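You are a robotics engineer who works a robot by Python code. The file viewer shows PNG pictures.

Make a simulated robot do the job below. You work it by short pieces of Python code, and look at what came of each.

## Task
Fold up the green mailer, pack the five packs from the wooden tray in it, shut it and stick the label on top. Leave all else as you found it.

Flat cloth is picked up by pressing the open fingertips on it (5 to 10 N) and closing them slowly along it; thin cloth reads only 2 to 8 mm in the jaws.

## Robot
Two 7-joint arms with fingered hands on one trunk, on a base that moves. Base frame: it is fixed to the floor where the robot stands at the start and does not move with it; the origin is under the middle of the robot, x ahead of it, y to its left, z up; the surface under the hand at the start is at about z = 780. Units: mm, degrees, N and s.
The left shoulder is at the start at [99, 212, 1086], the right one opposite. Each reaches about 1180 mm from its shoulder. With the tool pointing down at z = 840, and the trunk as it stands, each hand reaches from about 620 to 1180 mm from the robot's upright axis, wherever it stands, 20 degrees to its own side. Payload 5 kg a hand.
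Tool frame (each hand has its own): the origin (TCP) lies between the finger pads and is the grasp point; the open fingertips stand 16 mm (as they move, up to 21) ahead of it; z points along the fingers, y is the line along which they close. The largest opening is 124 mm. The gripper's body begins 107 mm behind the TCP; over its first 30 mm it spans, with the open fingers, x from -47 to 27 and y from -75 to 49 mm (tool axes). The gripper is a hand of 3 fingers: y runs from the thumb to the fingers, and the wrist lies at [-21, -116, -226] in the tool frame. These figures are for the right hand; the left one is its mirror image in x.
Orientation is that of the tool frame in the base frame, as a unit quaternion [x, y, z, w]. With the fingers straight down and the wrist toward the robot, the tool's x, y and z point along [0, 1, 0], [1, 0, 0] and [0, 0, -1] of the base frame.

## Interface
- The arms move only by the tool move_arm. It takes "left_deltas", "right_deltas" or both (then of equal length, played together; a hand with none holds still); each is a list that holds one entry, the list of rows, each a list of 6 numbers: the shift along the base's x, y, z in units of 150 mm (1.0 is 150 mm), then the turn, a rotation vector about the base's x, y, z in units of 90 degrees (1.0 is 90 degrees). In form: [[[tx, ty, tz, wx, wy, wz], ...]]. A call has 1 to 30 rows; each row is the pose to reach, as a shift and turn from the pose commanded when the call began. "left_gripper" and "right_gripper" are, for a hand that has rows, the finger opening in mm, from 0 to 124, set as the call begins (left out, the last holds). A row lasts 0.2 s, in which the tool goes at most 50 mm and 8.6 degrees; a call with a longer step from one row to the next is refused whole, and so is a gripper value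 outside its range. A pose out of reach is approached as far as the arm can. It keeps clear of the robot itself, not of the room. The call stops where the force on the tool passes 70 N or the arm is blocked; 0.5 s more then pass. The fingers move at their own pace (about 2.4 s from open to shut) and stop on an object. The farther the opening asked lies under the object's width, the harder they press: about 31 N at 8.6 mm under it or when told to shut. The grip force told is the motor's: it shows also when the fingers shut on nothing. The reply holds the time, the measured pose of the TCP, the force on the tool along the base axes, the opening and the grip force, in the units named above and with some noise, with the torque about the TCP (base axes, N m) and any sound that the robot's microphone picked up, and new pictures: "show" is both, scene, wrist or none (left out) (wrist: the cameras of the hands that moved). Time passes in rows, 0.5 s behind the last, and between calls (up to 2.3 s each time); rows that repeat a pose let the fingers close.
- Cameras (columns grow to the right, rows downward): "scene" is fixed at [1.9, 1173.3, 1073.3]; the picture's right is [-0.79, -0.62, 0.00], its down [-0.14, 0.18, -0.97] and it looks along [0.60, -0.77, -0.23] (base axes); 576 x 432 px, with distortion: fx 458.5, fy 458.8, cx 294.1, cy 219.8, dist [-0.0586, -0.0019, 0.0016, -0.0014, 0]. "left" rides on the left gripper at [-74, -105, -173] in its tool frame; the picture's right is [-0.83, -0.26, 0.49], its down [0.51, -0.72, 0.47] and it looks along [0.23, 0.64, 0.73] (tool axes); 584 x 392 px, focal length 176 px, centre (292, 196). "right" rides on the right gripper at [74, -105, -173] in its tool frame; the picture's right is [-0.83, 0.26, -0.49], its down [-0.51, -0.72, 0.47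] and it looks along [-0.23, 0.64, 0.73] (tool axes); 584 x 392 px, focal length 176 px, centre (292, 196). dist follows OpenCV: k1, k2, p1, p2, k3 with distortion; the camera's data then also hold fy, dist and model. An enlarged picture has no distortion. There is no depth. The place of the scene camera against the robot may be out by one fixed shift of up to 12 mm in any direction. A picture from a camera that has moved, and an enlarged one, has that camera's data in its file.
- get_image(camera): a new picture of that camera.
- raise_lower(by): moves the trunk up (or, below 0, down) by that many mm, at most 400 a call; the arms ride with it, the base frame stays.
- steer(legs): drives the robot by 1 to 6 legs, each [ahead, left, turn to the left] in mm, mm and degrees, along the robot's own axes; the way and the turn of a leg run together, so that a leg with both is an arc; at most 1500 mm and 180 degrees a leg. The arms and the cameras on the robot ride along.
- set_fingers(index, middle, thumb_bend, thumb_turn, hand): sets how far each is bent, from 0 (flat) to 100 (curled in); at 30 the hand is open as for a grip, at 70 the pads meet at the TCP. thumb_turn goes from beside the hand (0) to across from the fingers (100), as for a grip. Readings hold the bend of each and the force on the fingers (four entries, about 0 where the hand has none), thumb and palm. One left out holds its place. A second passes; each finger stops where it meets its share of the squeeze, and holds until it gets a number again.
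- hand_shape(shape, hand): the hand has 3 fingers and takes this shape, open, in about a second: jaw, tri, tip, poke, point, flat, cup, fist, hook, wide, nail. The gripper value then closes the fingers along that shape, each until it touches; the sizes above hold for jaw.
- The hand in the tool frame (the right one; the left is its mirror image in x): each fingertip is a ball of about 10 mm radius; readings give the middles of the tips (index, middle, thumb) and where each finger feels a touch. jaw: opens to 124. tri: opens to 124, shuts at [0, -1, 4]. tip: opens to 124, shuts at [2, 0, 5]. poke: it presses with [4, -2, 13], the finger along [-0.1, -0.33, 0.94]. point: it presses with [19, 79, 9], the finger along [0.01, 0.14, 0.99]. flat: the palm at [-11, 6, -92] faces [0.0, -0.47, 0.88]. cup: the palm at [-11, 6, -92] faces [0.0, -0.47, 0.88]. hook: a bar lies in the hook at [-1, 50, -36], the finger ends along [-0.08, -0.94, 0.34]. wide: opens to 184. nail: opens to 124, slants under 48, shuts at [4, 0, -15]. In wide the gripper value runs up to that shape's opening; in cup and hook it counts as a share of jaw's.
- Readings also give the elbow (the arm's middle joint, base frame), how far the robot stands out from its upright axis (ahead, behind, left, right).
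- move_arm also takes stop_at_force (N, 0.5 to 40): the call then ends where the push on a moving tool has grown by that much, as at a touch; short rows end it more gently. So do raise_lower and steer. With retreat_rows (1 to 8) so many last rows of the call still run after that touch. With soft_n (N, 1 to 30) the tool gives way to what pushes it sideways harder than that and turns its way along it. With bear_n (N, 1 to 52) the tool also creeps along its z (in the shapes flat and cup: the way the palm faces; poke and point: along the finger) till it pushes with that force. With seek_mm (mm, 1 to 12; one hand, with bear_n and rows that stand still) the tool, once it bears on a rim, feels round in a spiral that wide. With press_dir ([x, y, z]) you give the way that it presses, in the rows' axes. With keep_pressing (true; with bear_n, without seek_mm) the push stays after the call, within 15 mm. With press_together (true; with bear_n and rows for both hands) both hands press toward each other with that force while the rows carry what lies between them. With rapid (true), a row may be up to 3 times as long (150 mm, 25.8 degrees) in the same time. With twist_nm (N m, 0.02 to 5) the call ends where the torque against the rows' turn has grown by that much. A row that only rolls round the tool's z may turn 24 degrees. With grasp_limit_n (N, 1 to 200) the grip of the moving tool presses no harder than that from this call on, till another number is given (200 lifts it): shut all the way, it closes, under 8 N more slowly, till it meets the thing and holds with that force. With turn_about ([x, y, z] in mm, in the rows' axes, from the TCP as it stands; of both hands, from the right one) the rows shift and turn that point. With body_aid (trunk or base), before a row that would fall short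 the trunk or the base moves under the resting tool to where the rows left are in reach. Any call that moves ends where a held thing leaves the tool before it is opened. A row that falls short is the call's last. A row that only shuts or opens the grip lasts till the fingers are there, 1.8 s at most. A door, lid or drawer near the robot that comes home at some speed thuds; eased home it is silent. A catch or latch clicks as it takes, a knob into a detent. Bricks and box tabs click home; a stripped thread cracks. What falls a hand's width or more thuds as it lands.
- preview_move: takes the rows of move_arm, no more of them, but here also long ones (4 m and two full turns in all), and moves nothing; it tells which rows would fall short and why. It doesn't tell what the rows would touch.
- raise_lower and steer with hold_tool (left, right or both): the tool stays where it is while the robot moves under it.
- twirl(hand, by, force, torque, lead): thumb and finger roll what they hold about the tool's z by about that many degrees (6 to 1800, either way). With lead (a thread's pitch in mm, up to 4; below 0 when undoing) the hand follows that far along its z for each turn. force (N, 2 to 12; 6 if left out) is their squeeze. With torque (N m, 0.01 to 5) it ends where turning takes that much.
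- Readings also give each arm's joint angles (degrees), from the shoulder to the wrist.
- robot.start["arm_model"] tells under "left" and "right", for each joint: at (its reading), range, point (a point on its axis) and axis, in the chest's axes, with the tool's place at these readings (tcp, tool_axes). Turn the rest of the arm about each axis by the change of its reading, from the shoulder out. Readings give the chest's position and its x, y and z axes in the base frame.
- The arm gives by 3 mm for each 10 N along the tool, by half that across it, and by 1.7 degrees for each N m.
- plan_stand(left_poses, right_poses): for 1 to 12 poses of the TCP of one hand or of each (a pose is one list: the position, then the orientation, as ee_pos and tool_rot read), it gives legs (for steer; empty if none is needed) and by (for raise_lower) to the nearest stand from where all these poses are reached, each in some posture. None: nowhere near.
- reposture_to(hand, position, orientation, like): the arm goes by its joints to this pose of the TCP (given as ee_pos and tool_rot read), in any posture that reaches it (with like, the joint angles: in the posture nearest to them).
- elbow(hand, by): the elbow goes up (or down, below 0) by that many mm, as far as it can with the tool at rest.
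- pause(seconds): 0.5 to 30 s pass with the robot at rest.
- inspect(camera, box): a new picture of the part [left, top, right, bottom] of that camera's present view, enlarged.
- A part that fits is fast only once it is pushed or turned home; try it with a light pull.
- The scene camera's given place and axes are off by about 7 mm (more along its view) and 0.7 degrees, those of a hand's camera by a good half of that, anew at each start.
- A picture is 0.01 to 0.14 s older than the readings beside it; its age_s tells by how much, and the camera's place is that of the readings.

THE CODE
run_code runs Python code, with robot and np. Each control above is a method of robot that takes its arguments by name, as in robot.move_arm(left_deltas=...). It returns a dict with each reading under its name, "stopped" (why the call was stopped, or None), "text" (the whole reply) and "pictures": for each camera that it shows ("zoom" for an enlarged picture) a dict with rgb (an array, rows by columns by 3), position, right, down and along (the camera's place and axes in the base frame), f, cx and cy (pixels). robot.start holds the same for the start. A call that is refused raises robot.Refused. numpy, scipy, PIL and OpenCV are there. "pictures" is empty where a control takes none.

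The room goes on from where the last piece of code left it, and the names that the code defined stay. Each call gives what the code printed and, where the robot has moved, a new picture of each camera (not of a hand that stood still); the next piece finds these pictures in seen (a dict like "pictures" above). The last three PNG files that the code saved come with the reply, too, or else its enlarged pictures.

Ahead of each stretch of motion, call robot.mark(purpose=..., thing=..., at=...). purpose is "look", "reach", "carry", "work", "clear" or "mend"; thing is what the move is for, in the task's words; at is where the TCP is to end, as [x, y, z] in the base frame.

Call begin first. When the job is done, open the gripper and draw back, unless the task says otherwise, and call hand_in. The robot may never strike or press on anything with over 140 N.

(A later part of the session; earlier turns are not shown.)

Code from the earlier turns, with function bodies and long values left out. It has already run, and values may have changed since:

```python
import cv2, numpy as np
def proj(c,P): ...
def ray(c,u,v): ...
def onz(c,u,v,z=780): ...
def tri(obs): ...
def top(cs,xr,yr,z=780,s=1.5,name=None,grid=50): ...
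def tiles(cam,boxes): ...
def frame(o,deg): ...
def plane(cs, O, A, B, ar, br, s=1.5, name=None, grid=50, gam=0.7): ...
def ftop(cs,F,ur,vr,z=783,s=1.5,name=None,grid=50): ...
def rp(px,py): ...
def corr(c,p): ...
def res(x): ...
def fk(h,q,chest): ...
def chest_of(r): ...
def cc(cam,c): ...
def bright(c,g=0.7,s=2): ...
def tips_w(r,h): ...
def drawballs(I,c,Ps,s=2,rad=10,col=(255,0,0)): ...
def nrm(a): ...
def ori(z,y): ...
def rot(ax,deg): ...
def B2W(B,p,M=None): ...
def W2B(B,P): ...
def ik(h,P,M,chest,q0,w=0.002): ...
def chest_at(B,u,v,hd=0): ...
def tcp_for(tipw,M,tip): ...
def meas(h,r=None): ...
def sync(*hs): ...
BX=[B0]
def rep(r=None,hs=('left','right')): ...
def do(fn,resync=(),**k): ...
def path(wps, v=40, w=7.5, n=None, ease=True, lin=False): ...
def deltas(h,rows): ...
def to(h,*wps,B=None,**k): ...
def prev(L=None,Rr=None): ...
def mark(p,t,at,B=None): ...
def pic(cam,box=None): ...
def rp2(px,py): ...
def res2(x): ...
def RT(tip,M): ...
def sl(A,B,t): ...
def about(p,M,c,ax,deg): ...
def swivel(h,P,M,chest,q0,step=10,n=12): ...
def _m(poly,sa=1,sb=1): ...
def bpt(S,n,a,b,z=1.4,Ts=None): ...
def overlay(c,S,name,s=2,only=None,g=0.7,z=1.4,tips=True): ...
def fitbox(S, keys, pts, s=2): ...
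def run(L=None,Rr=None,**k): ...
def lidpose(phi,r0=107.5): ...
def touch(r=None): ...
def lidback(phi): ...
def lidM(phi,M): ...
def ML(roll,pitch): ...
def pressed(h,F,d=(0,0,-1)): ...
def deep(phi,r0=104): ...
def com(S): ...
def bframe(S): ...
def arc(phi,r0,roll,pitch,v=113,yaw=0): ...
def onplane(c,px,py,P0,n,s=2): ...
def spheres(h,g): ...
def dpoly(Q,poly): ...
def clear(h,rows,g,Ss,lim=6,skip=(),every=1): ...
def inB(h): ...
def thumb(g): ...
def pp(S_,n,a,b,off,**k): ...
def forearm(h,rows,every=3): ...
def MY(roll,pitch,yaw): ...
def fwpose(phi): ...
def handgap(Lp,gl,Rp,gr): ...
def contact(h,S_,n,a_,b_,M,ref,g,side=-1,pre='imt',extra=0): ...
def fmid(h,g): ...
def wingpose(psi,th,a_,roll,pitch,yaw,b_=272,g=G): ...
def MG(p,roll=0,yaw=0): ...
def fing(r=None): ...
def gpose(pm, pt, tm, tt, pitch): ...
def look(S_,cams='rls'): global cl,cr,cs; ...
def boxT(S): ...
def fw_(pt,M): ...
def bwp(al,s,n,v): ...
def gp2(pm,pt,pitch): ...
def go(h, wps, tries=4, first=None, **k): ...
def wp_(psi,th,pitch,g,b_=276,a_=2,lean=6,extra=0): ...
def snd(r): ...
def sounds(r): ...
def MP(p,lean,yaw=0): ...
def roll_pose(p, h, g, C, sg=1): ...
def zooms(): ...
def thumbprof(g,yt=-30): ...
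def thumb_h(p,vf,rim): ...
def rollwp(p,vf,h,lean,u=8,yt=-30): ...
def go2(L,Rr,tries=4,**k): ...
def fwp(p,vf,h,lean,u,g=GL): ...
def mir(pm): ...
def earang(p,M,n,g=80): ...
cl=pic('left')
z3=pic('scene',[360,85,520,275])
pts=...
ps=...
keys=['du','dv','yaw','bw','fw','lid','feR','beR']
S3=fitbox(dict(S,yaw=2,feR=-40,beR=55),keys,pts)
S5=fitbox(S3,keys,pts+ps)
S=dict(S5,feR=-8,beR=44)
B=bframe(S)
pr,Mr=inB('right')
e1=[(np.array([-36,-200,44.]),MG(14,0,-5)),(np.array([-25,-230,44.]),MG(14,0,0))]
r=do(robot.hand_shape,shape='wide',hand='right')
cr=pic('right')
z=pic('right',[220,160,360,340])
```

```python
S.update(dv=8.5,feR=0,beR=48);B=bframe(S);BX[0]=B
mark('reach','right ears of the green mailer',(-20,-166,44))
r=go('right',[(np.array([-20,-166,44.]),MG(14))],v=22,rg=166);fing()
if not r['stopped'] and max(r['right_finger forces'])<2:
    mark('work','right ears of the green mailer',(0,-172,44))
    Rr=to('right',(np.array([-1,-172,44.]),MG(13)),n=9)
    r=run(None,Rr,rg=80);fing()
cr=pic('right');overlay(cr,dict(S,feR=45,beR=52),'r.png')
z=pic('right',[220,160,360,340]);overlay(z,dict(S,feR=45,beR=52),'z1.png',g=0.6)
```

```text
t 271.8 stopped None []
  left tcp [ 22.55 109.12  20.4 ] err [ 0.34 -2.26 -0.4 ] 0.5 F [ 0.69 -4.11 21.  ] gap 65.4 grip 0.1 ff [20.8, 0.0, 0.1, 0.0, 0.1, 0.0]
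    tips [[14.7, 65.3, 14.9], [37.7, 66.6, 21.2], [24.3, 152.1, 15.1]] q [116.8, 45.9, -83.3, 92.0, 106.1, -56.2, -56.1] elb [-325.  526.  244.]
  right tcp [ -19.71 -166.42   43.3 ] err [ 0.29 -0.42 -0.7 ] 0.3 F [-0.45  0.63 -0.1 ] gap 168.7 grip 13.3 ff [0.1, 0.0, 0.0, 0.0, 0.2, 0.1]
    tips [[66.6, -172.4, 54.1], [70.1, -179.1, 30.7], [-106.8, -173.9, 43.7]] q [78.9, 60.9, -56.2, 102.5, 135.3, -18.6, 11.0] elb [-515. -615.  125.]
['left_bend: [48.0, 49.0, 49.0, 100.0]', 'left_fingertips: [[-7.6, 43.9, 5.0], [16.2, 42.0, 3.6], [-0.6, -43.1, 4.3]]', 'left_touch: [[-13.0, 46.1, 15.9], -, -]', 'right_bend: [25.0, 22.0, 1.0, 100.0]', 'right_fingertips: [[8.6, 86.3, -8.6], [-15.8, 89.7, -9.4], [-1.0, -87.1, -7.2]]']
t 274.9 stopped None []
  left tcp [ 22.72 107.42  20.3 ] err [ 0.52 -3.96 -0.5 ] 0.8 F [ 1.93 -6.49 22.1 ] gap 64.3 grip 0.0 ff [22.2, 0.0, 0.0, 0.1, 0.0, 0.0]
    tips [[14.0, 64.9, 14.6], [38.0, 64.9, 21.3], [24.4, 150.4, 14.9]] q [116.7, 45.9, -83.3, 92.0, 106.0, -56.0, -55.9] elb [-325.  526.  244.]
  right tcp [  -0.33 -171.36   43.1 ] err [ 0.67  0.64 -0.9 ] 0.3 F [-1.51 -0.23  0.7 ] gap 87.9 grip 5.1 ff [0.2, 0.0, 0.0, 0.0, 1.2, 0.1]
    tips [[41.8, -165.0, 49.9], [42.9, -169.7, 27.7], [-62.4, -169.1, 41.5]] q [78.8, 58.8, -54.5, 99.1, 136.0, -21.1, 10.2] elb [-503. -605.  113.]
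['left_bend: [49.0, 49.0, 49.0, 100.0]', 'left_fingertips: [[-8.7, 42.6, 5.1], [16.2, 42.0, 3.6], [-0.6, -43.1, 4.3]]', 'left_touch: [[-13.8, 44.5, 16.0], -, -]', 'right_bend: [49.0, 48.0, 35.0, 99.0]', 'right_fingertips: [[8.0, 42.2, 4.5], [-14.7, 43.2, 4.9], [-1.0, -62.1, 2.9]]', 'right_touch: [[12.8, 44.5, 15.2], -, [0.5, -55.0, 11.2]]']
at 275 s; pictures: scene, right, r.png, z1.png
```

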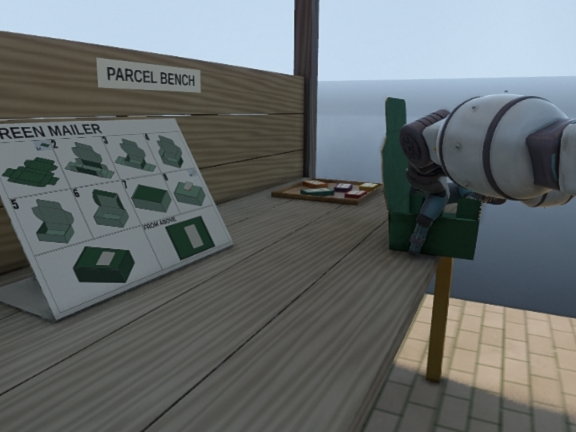

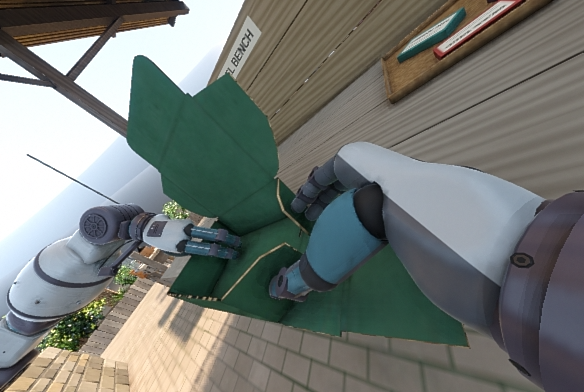

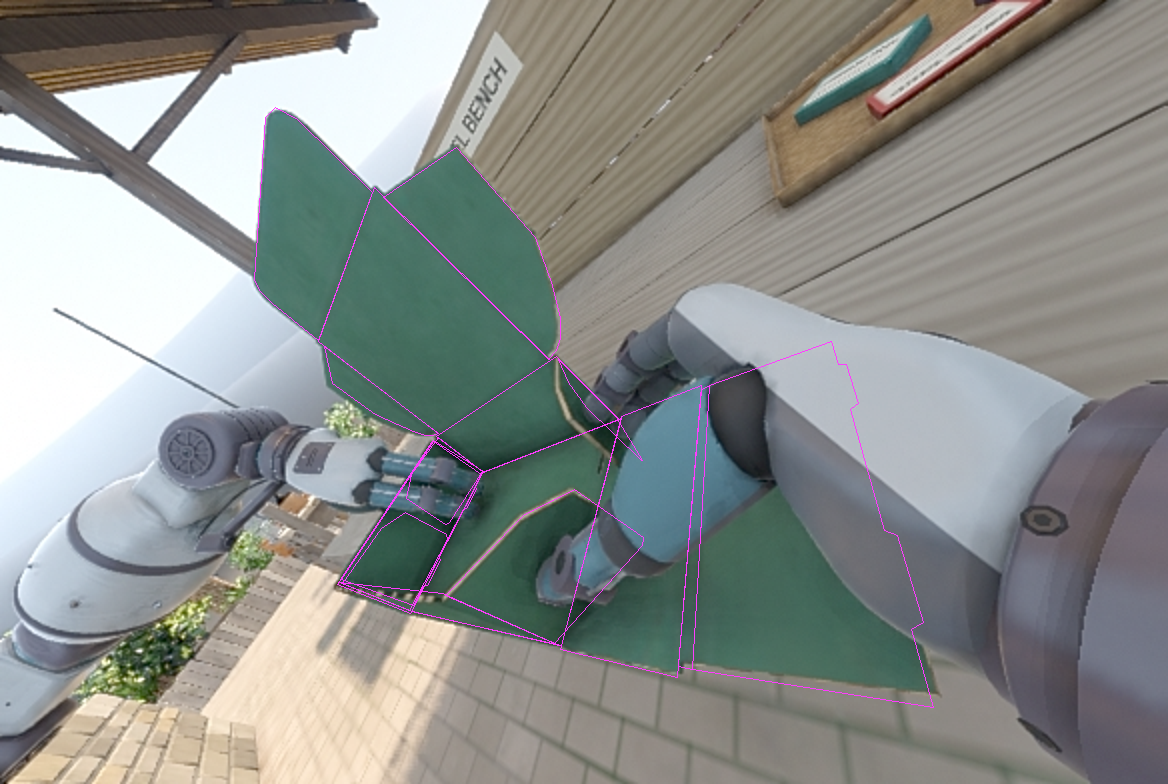

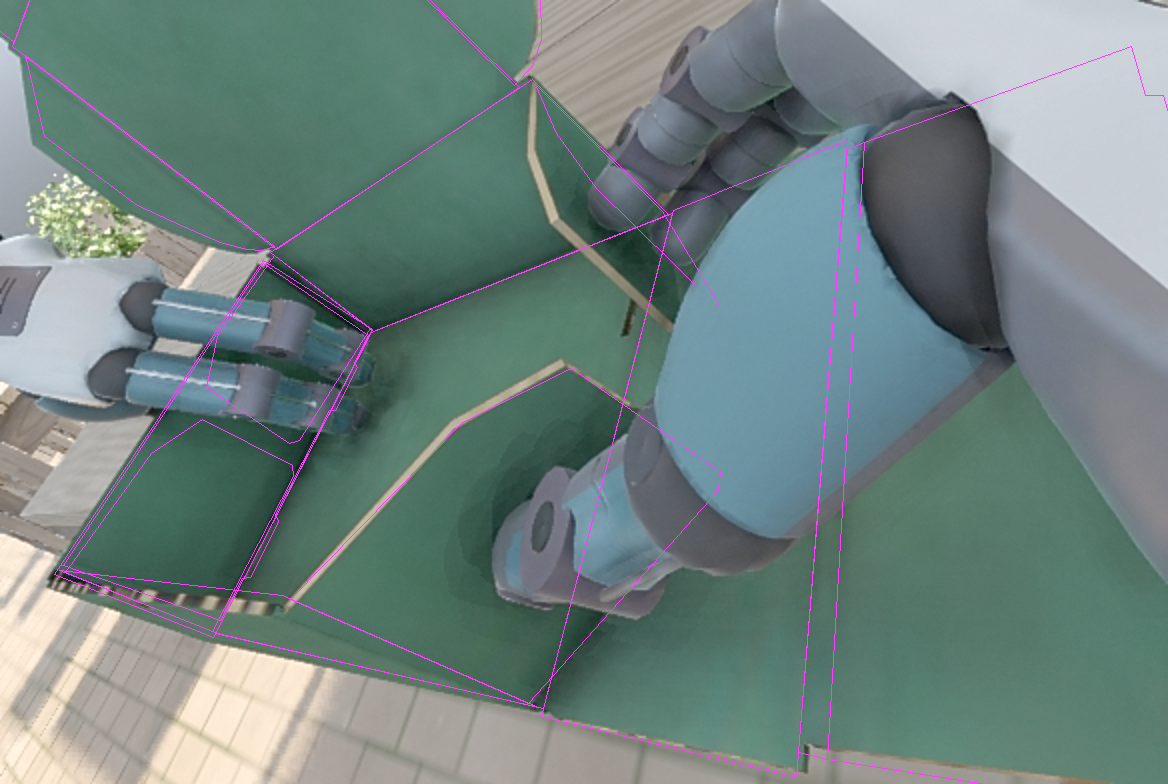

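```python
e2=[(np.array([7,-150,44.]),MG(13)),(np.array([7,-99,44.]),MG(12))]
mark('work','right ears of the green mailer',e2[-1][0])
r=go('right',e2,v=12,w=4);fing()
S1=dict(S,feR=148,beR=150)
cr=pic('right');overlay(cr,S1,'r.png')
cl=pic('left');overlay(cl,S1,'l.png')
```

```text
t 277.4 stopped None []
  left tcp [ 21.65 109.66  19.3 ] err [-0.55 -1.72 -1.5 ] 0.5 F [ 0.34 -2.26 23.4 ] gap 60.7 grip 0.1 ff [23.4, 0.0, 0.0, 0.0, 0.0, 0.0]
    tips [[13.5, 74.7, 13.2], [36.8, 67.1, 20.1], [23.5, 152.6, 14.1]] q [116.7, 45.8, -83.4, 91.9, 106.0, -56.3, -56.1] elb [-327.  525.  246.]
  right tcp [  9.69 -98.33  43.8 ] err [ 2.69  0.67 -0.2 ] 0.1 F [-0.47 -1.01  0.3 ] gap 78.7 grip 1.3 ff [0.1, 2.2, 0.1, 0.0, 0.9, 0.0]
    tips [[56.1, -91.5, 50.2], [56.3, -97.1, 27.2], [-40.2, -94.3, 43.2]] q [85.0, 54.4, -63.1, 100.5, 130.4, -13.5, 17.1] elb [-463. -583.  113.]
['left_bend: [53.0, 49.0, 50.0, 100.0]', 'left_fingertips: [[-8.2, 35.1, 5.2], [16.2, 42.0, 3.6], [-0.6, -43.1, 4.3]]', 'left_touch: [[-13.8, 36.3, 16.0], -, -]', 'right_bend: [46.0, 46.0, 43.0, 99.0]', 'right_fingertips: [[7.7, 46.4, 5.3], [-16.0, 46.6, 4.6], [0.2, -49.9, 4.1]]', 'right_touch: [-, [-14.9, 69.9, -3.3], [4.8, -56.9, 16.0]]']
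at 278 s; pictures: scene, right, left, r.png, l.png
```

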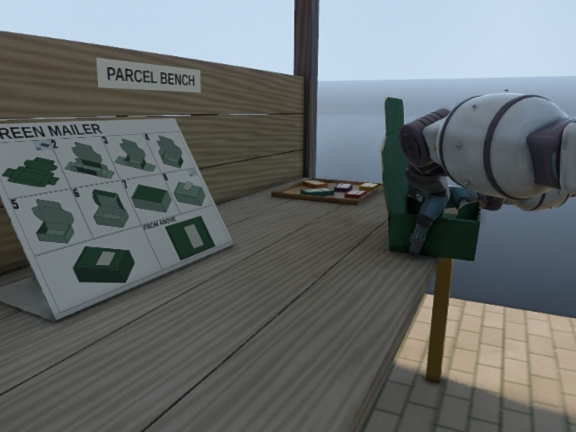

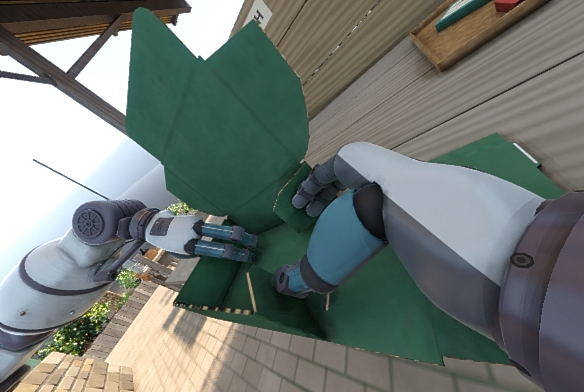

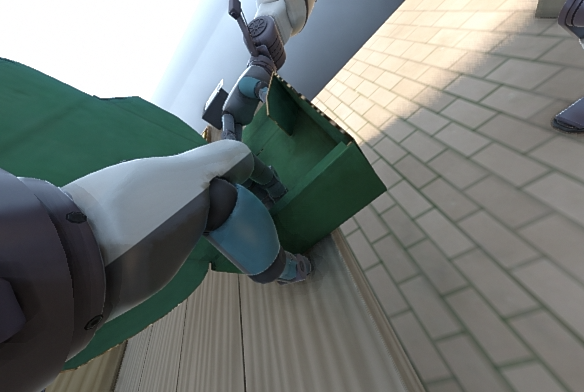

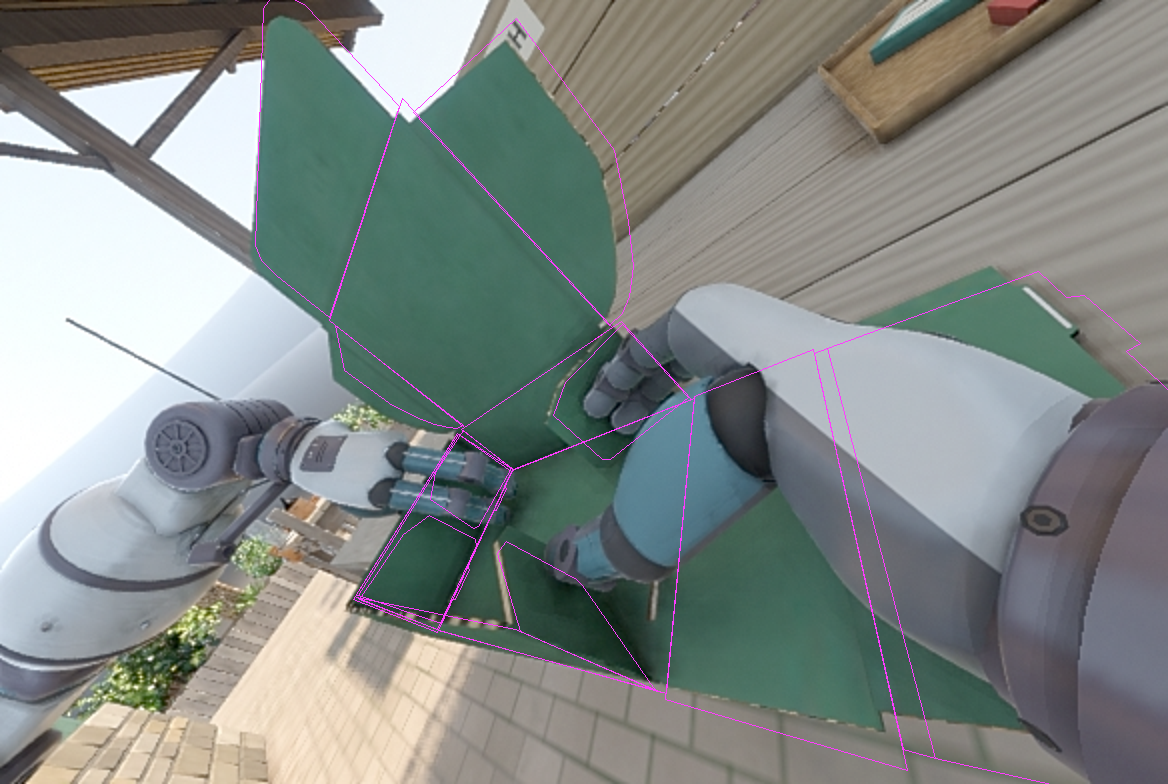

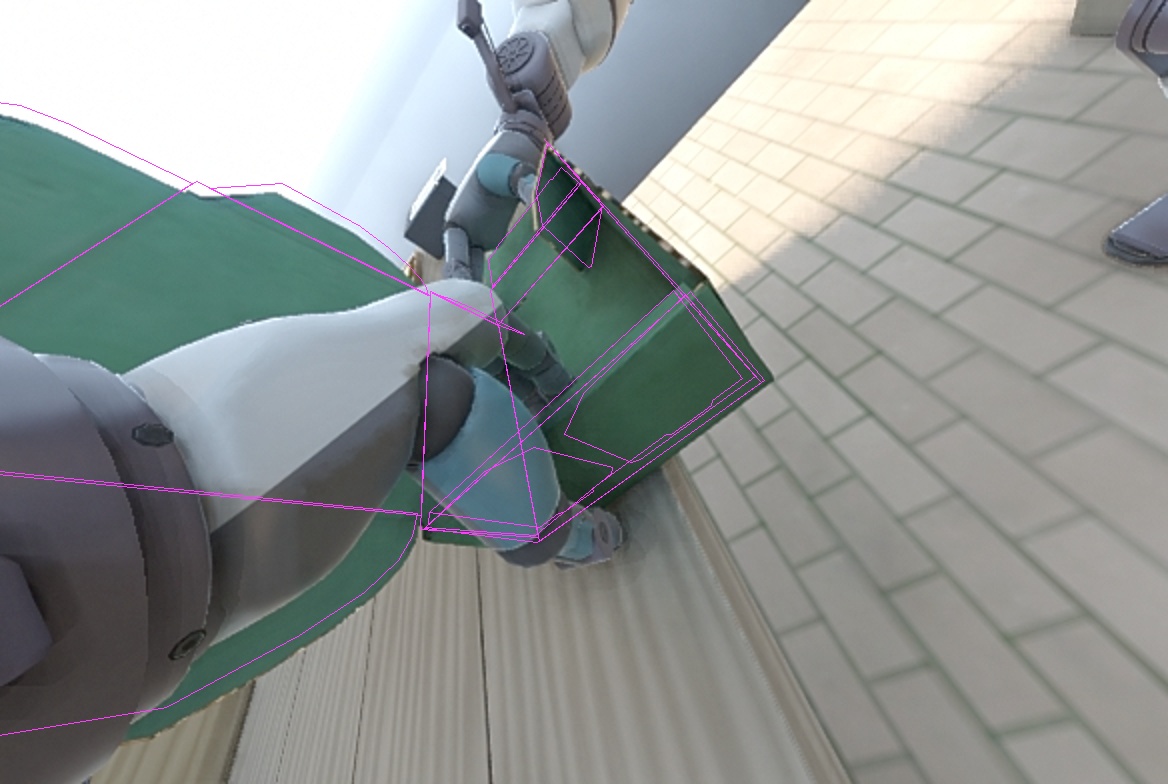

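```python
z=pic('right',[160,140,360,370]);bright(z,0.5,2).save('z1.png');bright(cr,0.5,2).save('r0.png')
```

```text
at 278 s; pictures: z1.png, r0.png
```

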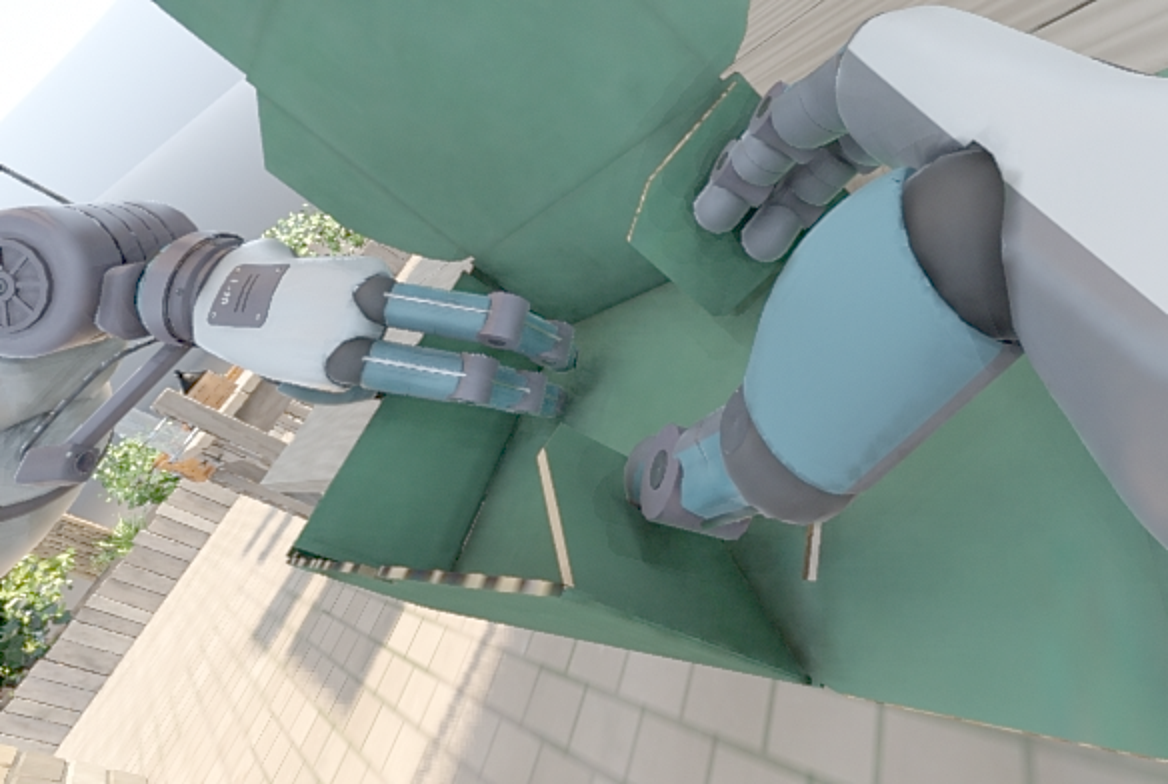

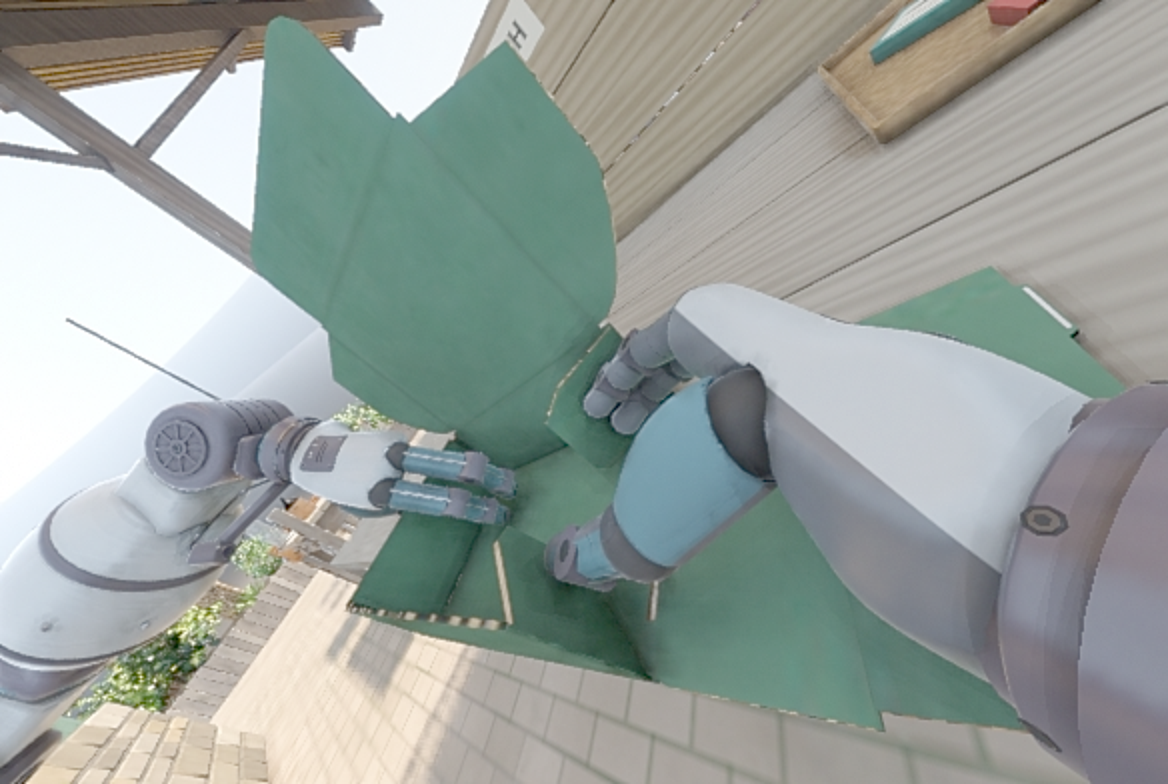

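```python
pts=[(z,'bw',162,-125.5,735,74),(z,'bw',162,125.5,470,260),(z,'base',-60,-121,810,580),(z,'beR',156.5,-180,650,180),(z,'beR',144.3,-204.2,628,238),(z,'beR',90,-204.2,714,314),(z,'fw',-161,-124.5,566,588),(z,'feR',-156.5,-180,542,452),(z,'feR',-144.3,-204.2,560,422),(z,'fw',-162,125.5,290,558),(z,'base',-83.7,-127.8,815,685),(cr,'oR',-85.4,-206.5,884,730),(cr,'iR',78.5,-288.7,991,267),(cr,'lid',327,-117.4,400,116),(cr,'dR',295.3,-185.6,505,41)]
S5=fitbox(dict(S1,dv=18),keys,pts)
overlay(z,S5,'z1.png',g=0.6)
```

```text
{'du': np.float64(-93.5), 'dv': np.float64(15.5), 'yaw': np.float64(3.0), 'bw': np.float64(84.8), 'fw': np.float64(88.1), 'lid': np.float64(0.7), 'feR': np.float64(142.3), 'beR': np.float64(145.2)} res mm [ 1.6 -0.1  1.8  2.   0.8 -1.7 -0.8  0.1  0.1  0.1  0.3 -0.1  0.6  0.3  0.3 -0.7  0.5  1.1  0.1  0.4  2.6 -0.6 -1.4 -0.3  1.1  4.3 -1.3 -0.5  2.
  1.5]
at 278 s; pictures: z1.png
```

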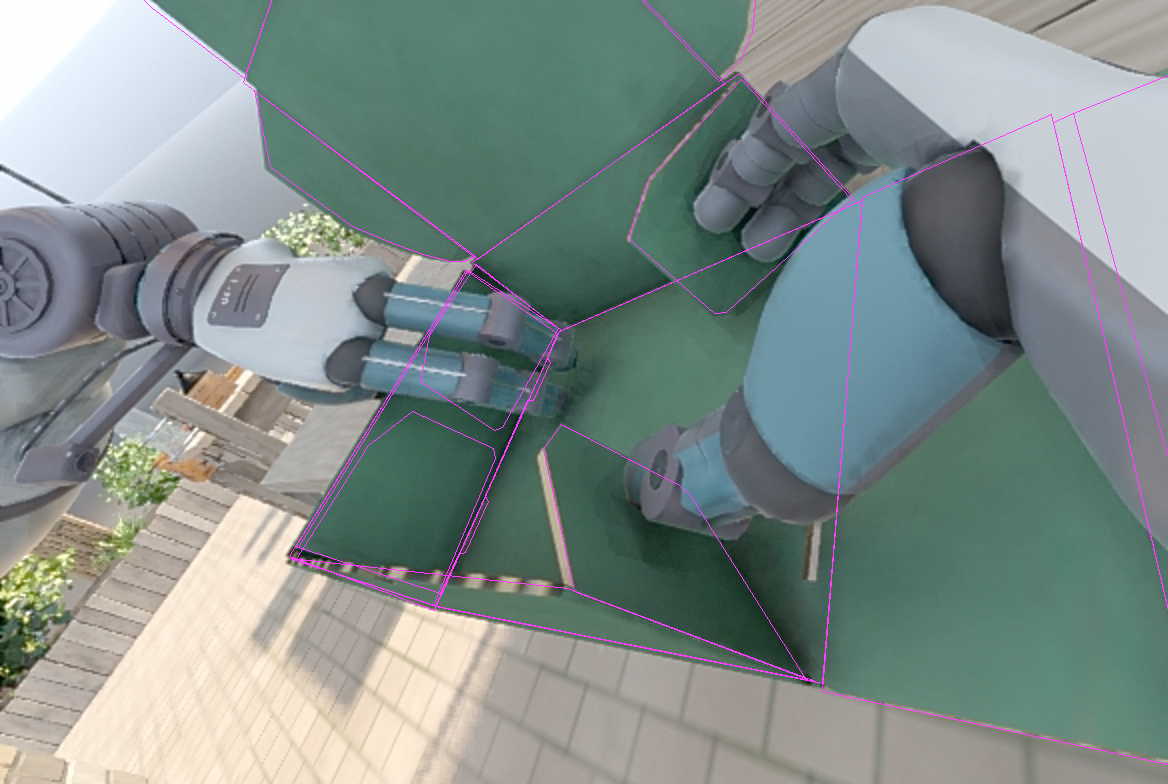

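```python
S=dict(S5);B=bframe(S);BX[0]=B
pr,Mr=inB('right');print(pr)
p1=pr+[-2.5,15,0]
mark('work','right ears of the green mailer',p1)
r=go('right',[(p1,Mr)],v=6,w=4);fing()
z=pic('right',[160,140,360,370]);overlay(z,dict(S,feR=155,beR=155),'z1.png',g=0.6)
p2=np.array([2,-200,44.])
mark('clear','right ears of the green mailer',p2)
r=go('right',[(p2,MG(12,0,-2))],v=22,rg=40);fing()
S.update(feR=88,beR=88)
look(S,'rl')
```

```text
[   3.36 -106.17   44.  ]
t 279.9 stopped None []
  left tcp [ 25.15 106.12  20.5 ] err [-0.5   2.55 -0.3 ] 0.2 F [ 0.13  9.24 21.6 ] gap 62.9 grip 0.0 ff [21.7, 0.1, 0.0, 0.1, 0.0, 0.1]
    tips [[15.0, 66.4, 14.7], [38.7, 63.0, 21.0], [28.6, 149.0, 15.5]] q [116.8, 45.9, -83.4, 91.8, 106.0, -56.8, -56.4] elb [-306.  535.  248.]
  right tcp [  1.01 -91.69  41.8 ] err [ 0.16 -0.51 -2.2 ] 0.3 F [-0.27 -0.55  0.8 ] gap 77.5 grip 3.6 ff [0.0, 1.2, 0.0, 0.1, 0.5, 0.0]
    tips [[46.8, -86.3, 48.1], [48.5, -93.0, 26.2], [-48.0, -87.0, 40.7]] q [86.0, 53.9, -64.9, 101.2, 129.1, -12.0, 18.6] elb [-479. -569.  113.]
['left_bend: [51.0, 49.0, 50.0, 100.0]', 'left_fingertips: [[-8.4, 40.3, 4.7], [16.2, 42.0, 3.6], [-0.6, -43.1, 4.3]]', 'left_touch: [[-12.9, 42.8, 14.8], -, -]', 'right_bend: [47.0, 46.0, 44.0, 99.0]', 'right_fingertips: [[7.5, 45.6, 5.2], [-15.3, 47.5, 3.3], [-0.3, -49.1, 3.5]]', 'right_touch: [-, [-14.6, 70.5, -3.6], [4.9, -55.4, 15.9]]']
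  resume after: stopped in row 6 (right hand): the held 
t 282.3 stopped None []
  left tcp [ 26.71 103.98  20.5 ] err [ 1.06  0.42 -0.3 ] 0.5 F [-1.66  3.2  24.2 ] gap 65.8 grip 0.1 ff [22.9, 0.0, 0.0, 0.1, 0.0, 0.0]
    tips [[15.3, 60.3, 13.7], [40.4, 61.0, 21.3], [30.0, 146.9, 15.3]] q [116.7, 45.9, -83.3, 91.8, 106.1, -56.4, -56.4] elb [-310.  535.  246.]
  right tcp [   1.83 -199.36   44.1 ] err [-0.17  0.64  0.1 ] 0.1 F [-0.33 -0.42 -0.5 ] gap 38.4 grip 0.0 ff [0.0, 0.0, 0.0, 0.1, 0.0, 0.1]
    tips [[32.2, -194.0, 51.8], [31.7, -198.8, 28.4], [-29.1, -194.4, 42.5]] q [76.5, 58.4, -50.8, 96.5, 138.9, -24.0, 7.1] elb [-528. -591.  107.]
['left_bend: [48.0, 49.0, 49.0, 100.0]', 'left_fingertips: [[-9.8, 44.2, 5.8], [16.2, 42.0, 3.6], [-0.6, -43.1, 4.3]]', 'left_touch: [[-13.9, 46.9, 16.4], -, -]', 'right_bend: [57.0, 57.0, 58.0, 100.0]', 'right_fingertips: [[8.8, 30.2, 4.7], [-15.1, 29.8, 4.8], [-0.7, -31.1, 4.1]]']
at 282 s; pictures: scene, right, left, z1.png, r.png, l.png
```

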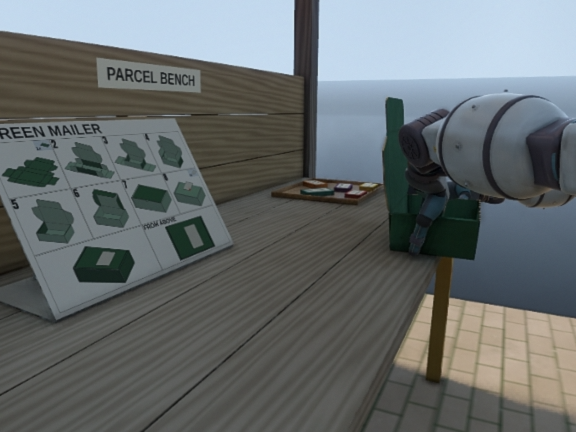

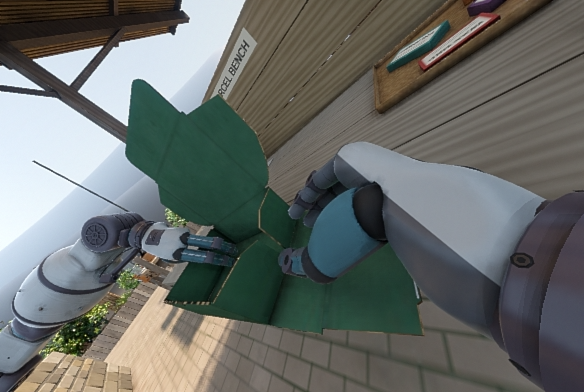

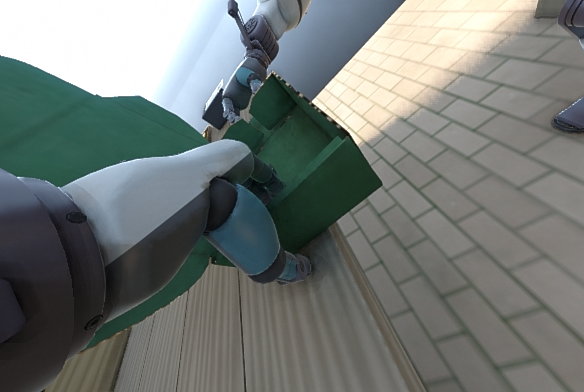

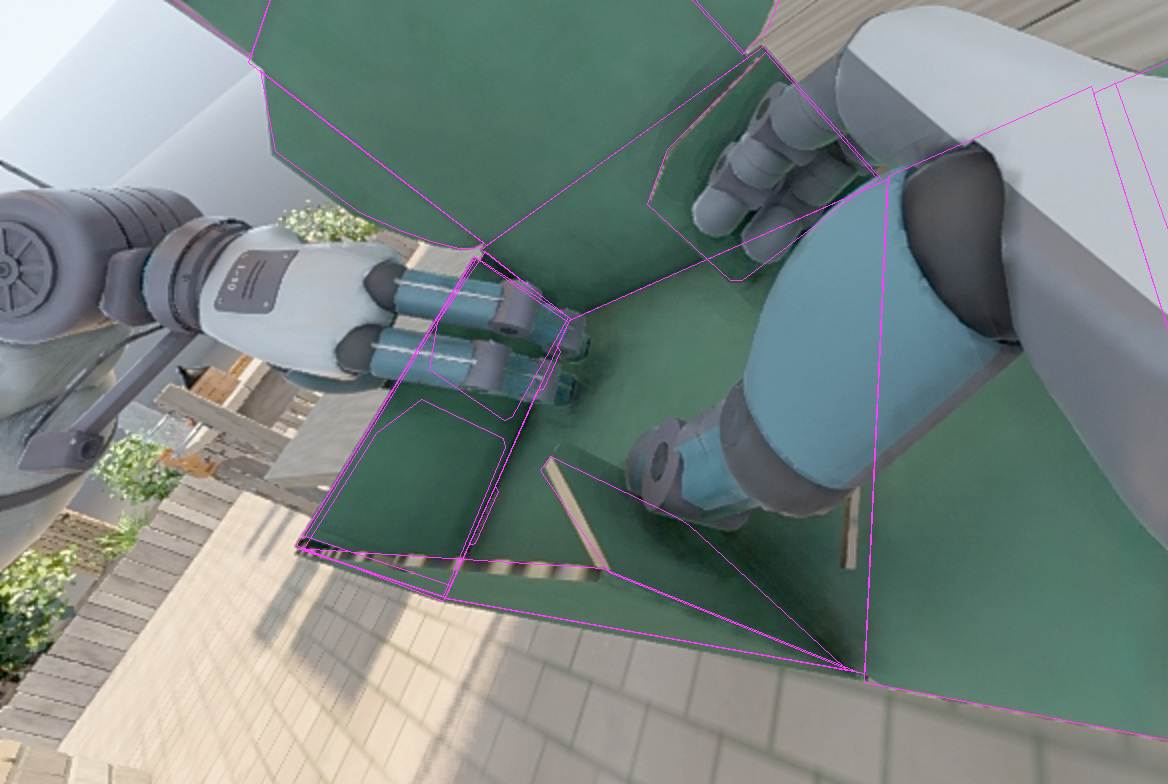

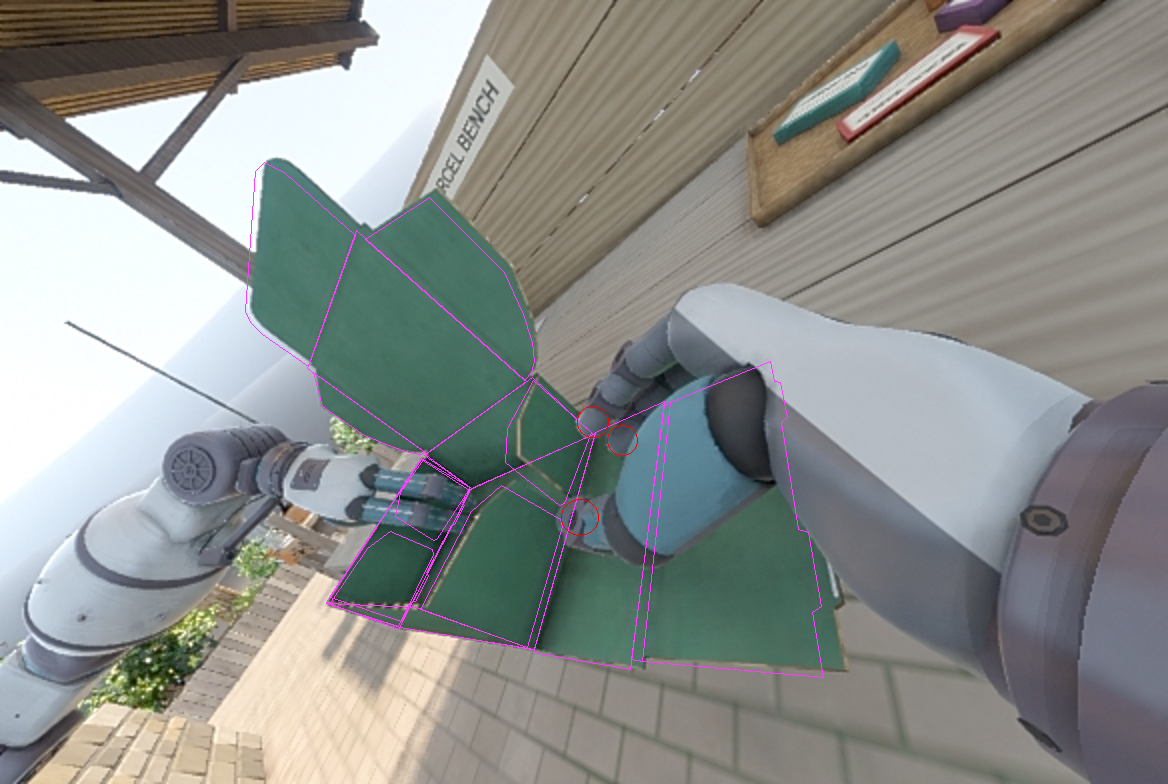

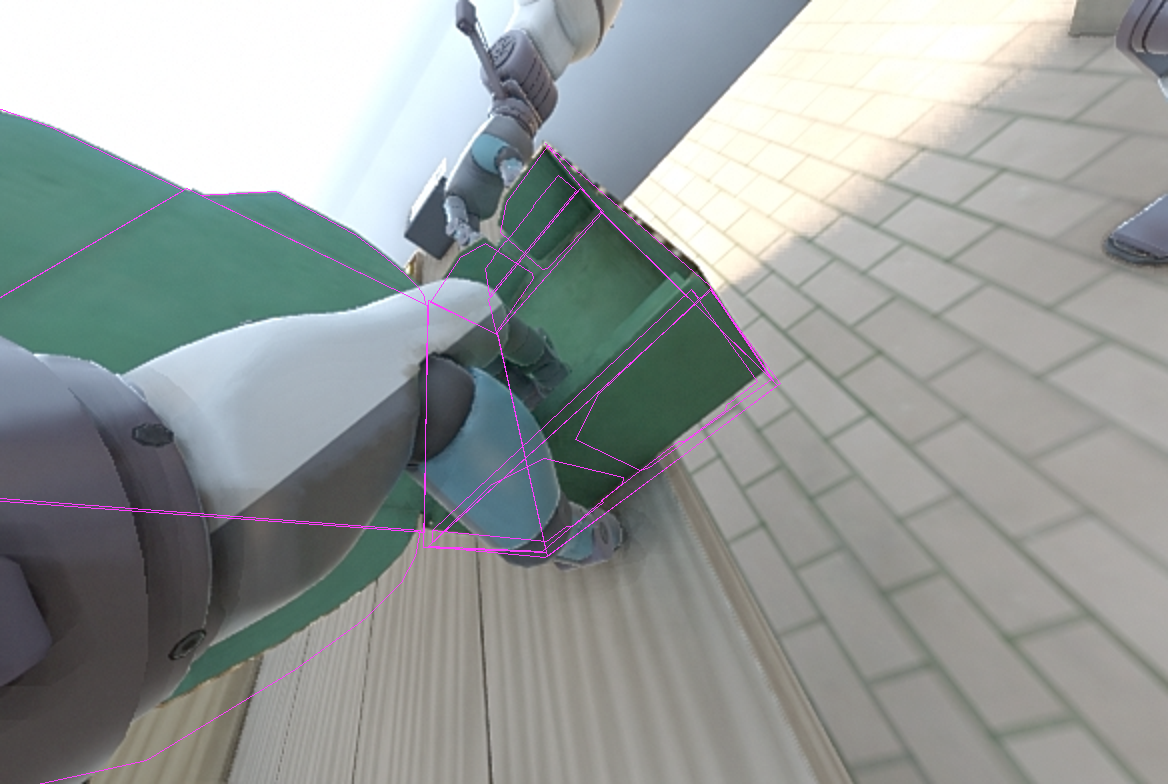

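```python
z=pic('right',[160,170,430,350]);bright(z,0.5,2).save('z1.png')
z3=pic('scene',[360,85,520,275]);bright(z3,0.5,2).save('z3.png')
```

```text
at 282 s; pictures: z1.png, z3.png
```

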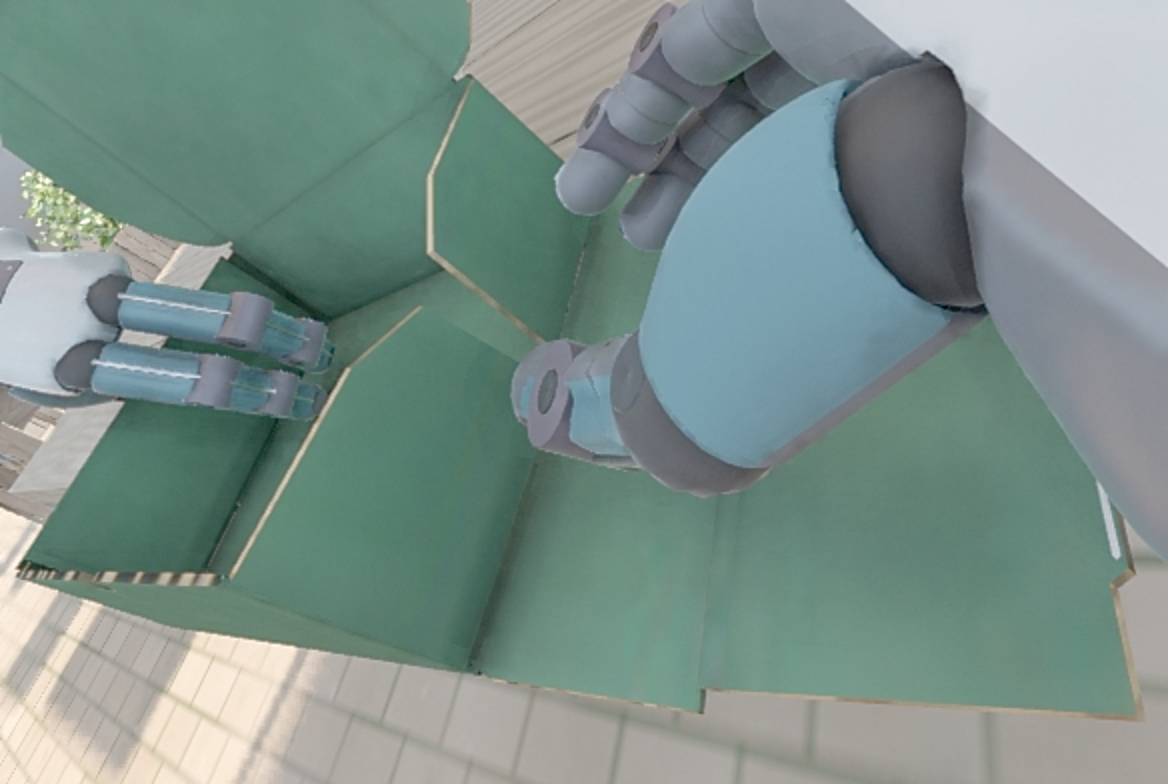

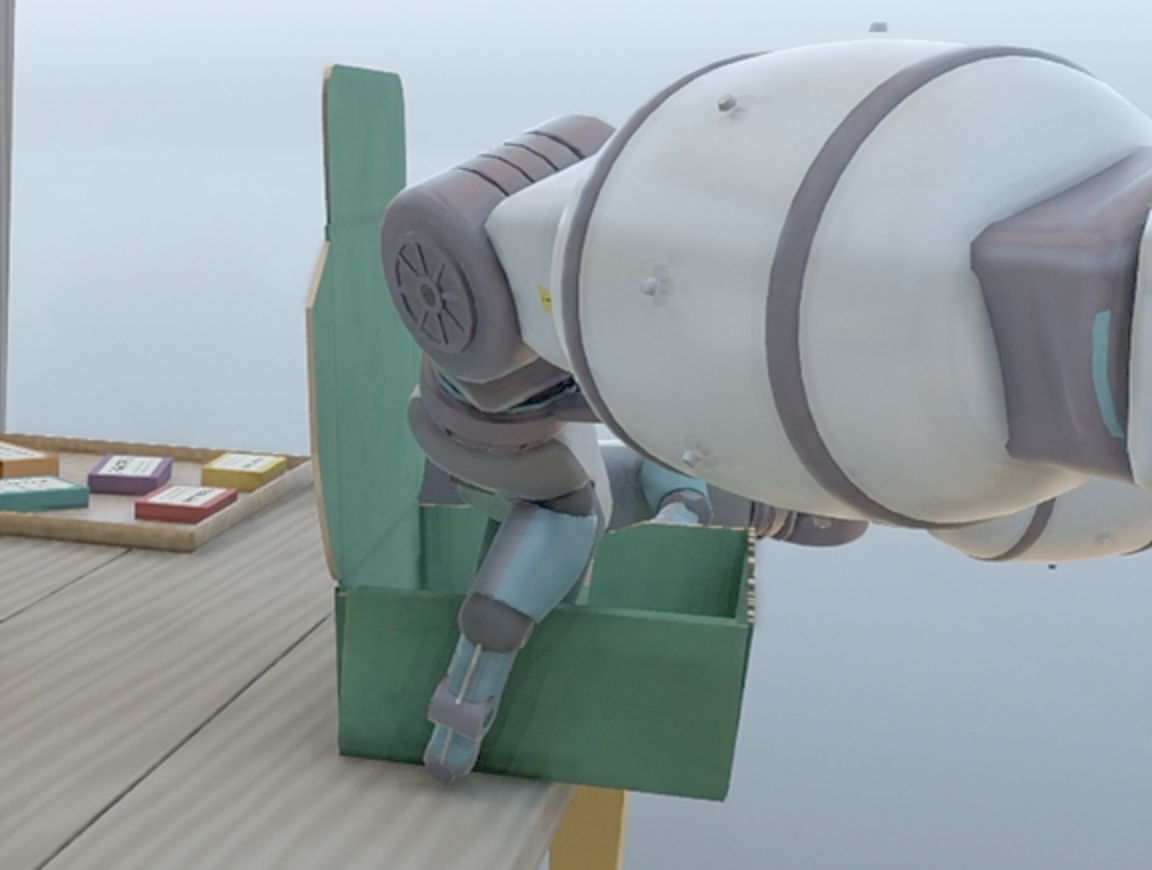

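```python
pts=[(z,'bw',162,-125.5,467,75),(z,'bw',162,125.5,230,244),(z,'beR',156.5,-180,430,175),(z,'beR',144.3,-204.2,431,254),(z,'fw',-161,-124.5,228,578),(z,'feR',-156.5,-180,347,370),(z,'feR',-144.3,-204.2,419,308),(z,'fw',-162,125.5,19,572),(z,'base',-83.7,-127.8,477,674),(z,'oR',-85.4,-206.5,702,712),(z,'iR',-78.5,-288.7,1142,716)]
ps=[(z3,'oL',-85.4,127.8,725,799),(z3,'oL',-85.4,206.5,749,625),(z3,'oL',85.4,127.8,340,754),(z3,'oL',85.4,206.5,346,589),(z3,'lid',327,117.4,327,226),(z3,'fw',-162,-125.5,750,529)]
S3=fitbox(dict(S,dv=10),keys,pts)
S5=fitbox(S3,keys,pts+ps)
S=dict(S5);B=bframe(S);BX[0]=B;rep()
print(inB('left'))
```

```text
{'du': np.float64(-92.3), 'dv': np.float64(8.1), 'yaw': np.float64(3.2), 'bw': np.float64(84.9), 'fw': np.float64(87.9), 'lid': np.float64(0.7), 'feR': np.float64(82.2), 'beR': np.float64(81.6)} res mm [ 0.7 -0.3 -0.2  1.9 -0.5  0.4 -0.2 -1.3 -1.4  0.   0.1 -2.  -0.4 -0.9 -1.3 -0.7  1.1 -1.8 -0.8 -0.   0.4  1.8]
{'du': np.float64(-92.5), 'dv': np.float64(8.0), 'yaw': np.float64(3.2), 'bw': np.float64(84.8), 'fw': np.float64(88.1), 'lid': np.float64(-0.4), 'feR': np.float64(82.9), 'beR': np.float64(81.6)} res mm [ 0.7 -0.3 -0.3  2.  -0.6  0.4 -0.2 -1.3 -1.2 -0.4  0.2 -2.1 -0.5 -0.8 -1.2 -0.8  1.1 -1.7 -0.7 -0.   0.6  1.7  1.1  1.  -1.1  1.  -1.2 -0.2  0.9
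  0.5  0.   0.2  1.1 -1.8]
t 282.3 stopped None []
  left tcp [ 26.4  111.39  20.5 ] err [ 1.06  0.41 -0.3 ] 0.5 F [-1.65  3.21 24.2 ] gap 65.8 grip 0.1 ff [22.9, 0.0, 0.0, 0.1, 0.0, 0.0]
    tips [[14.9, 67.8, 13.7], [39.9, 68.3, 21.3], [29.8, 154.3, 15.3]] q [116.7, 45.9, -83.3, 91.8, 106.1, -56.4, -56.4] elb [-309.  544.  246.]
  right tcp [   0.48 -191.87   44.1 ] err [-0.16  0.64  0.1 ] 0.1 F [-0.34 -0.42 -0.5 ] gap 38.4 grip 0.0 ff [0.0, 0.0, 0.0, 0.1, 0.0, 0.1]
    tips [[30.9, -186.6, 51.8], [30.3, -191.4, 28.4], [-30.5, -186.8, 42.5]] q [76.5, 58.4, -50.8, 96.5, 138.9, -24.0, 7.1] elb [-531. -582.  107.]
(array([ 25.34, 110.98,  20.8 ]), array([[ 0.98, -0.07,  0.21],
       [-0.07, -1.  , -0.03],
       [ 0.21,  0.01, -0.98]]))
at 282 s; pictures: none, as the robot has not moved
```

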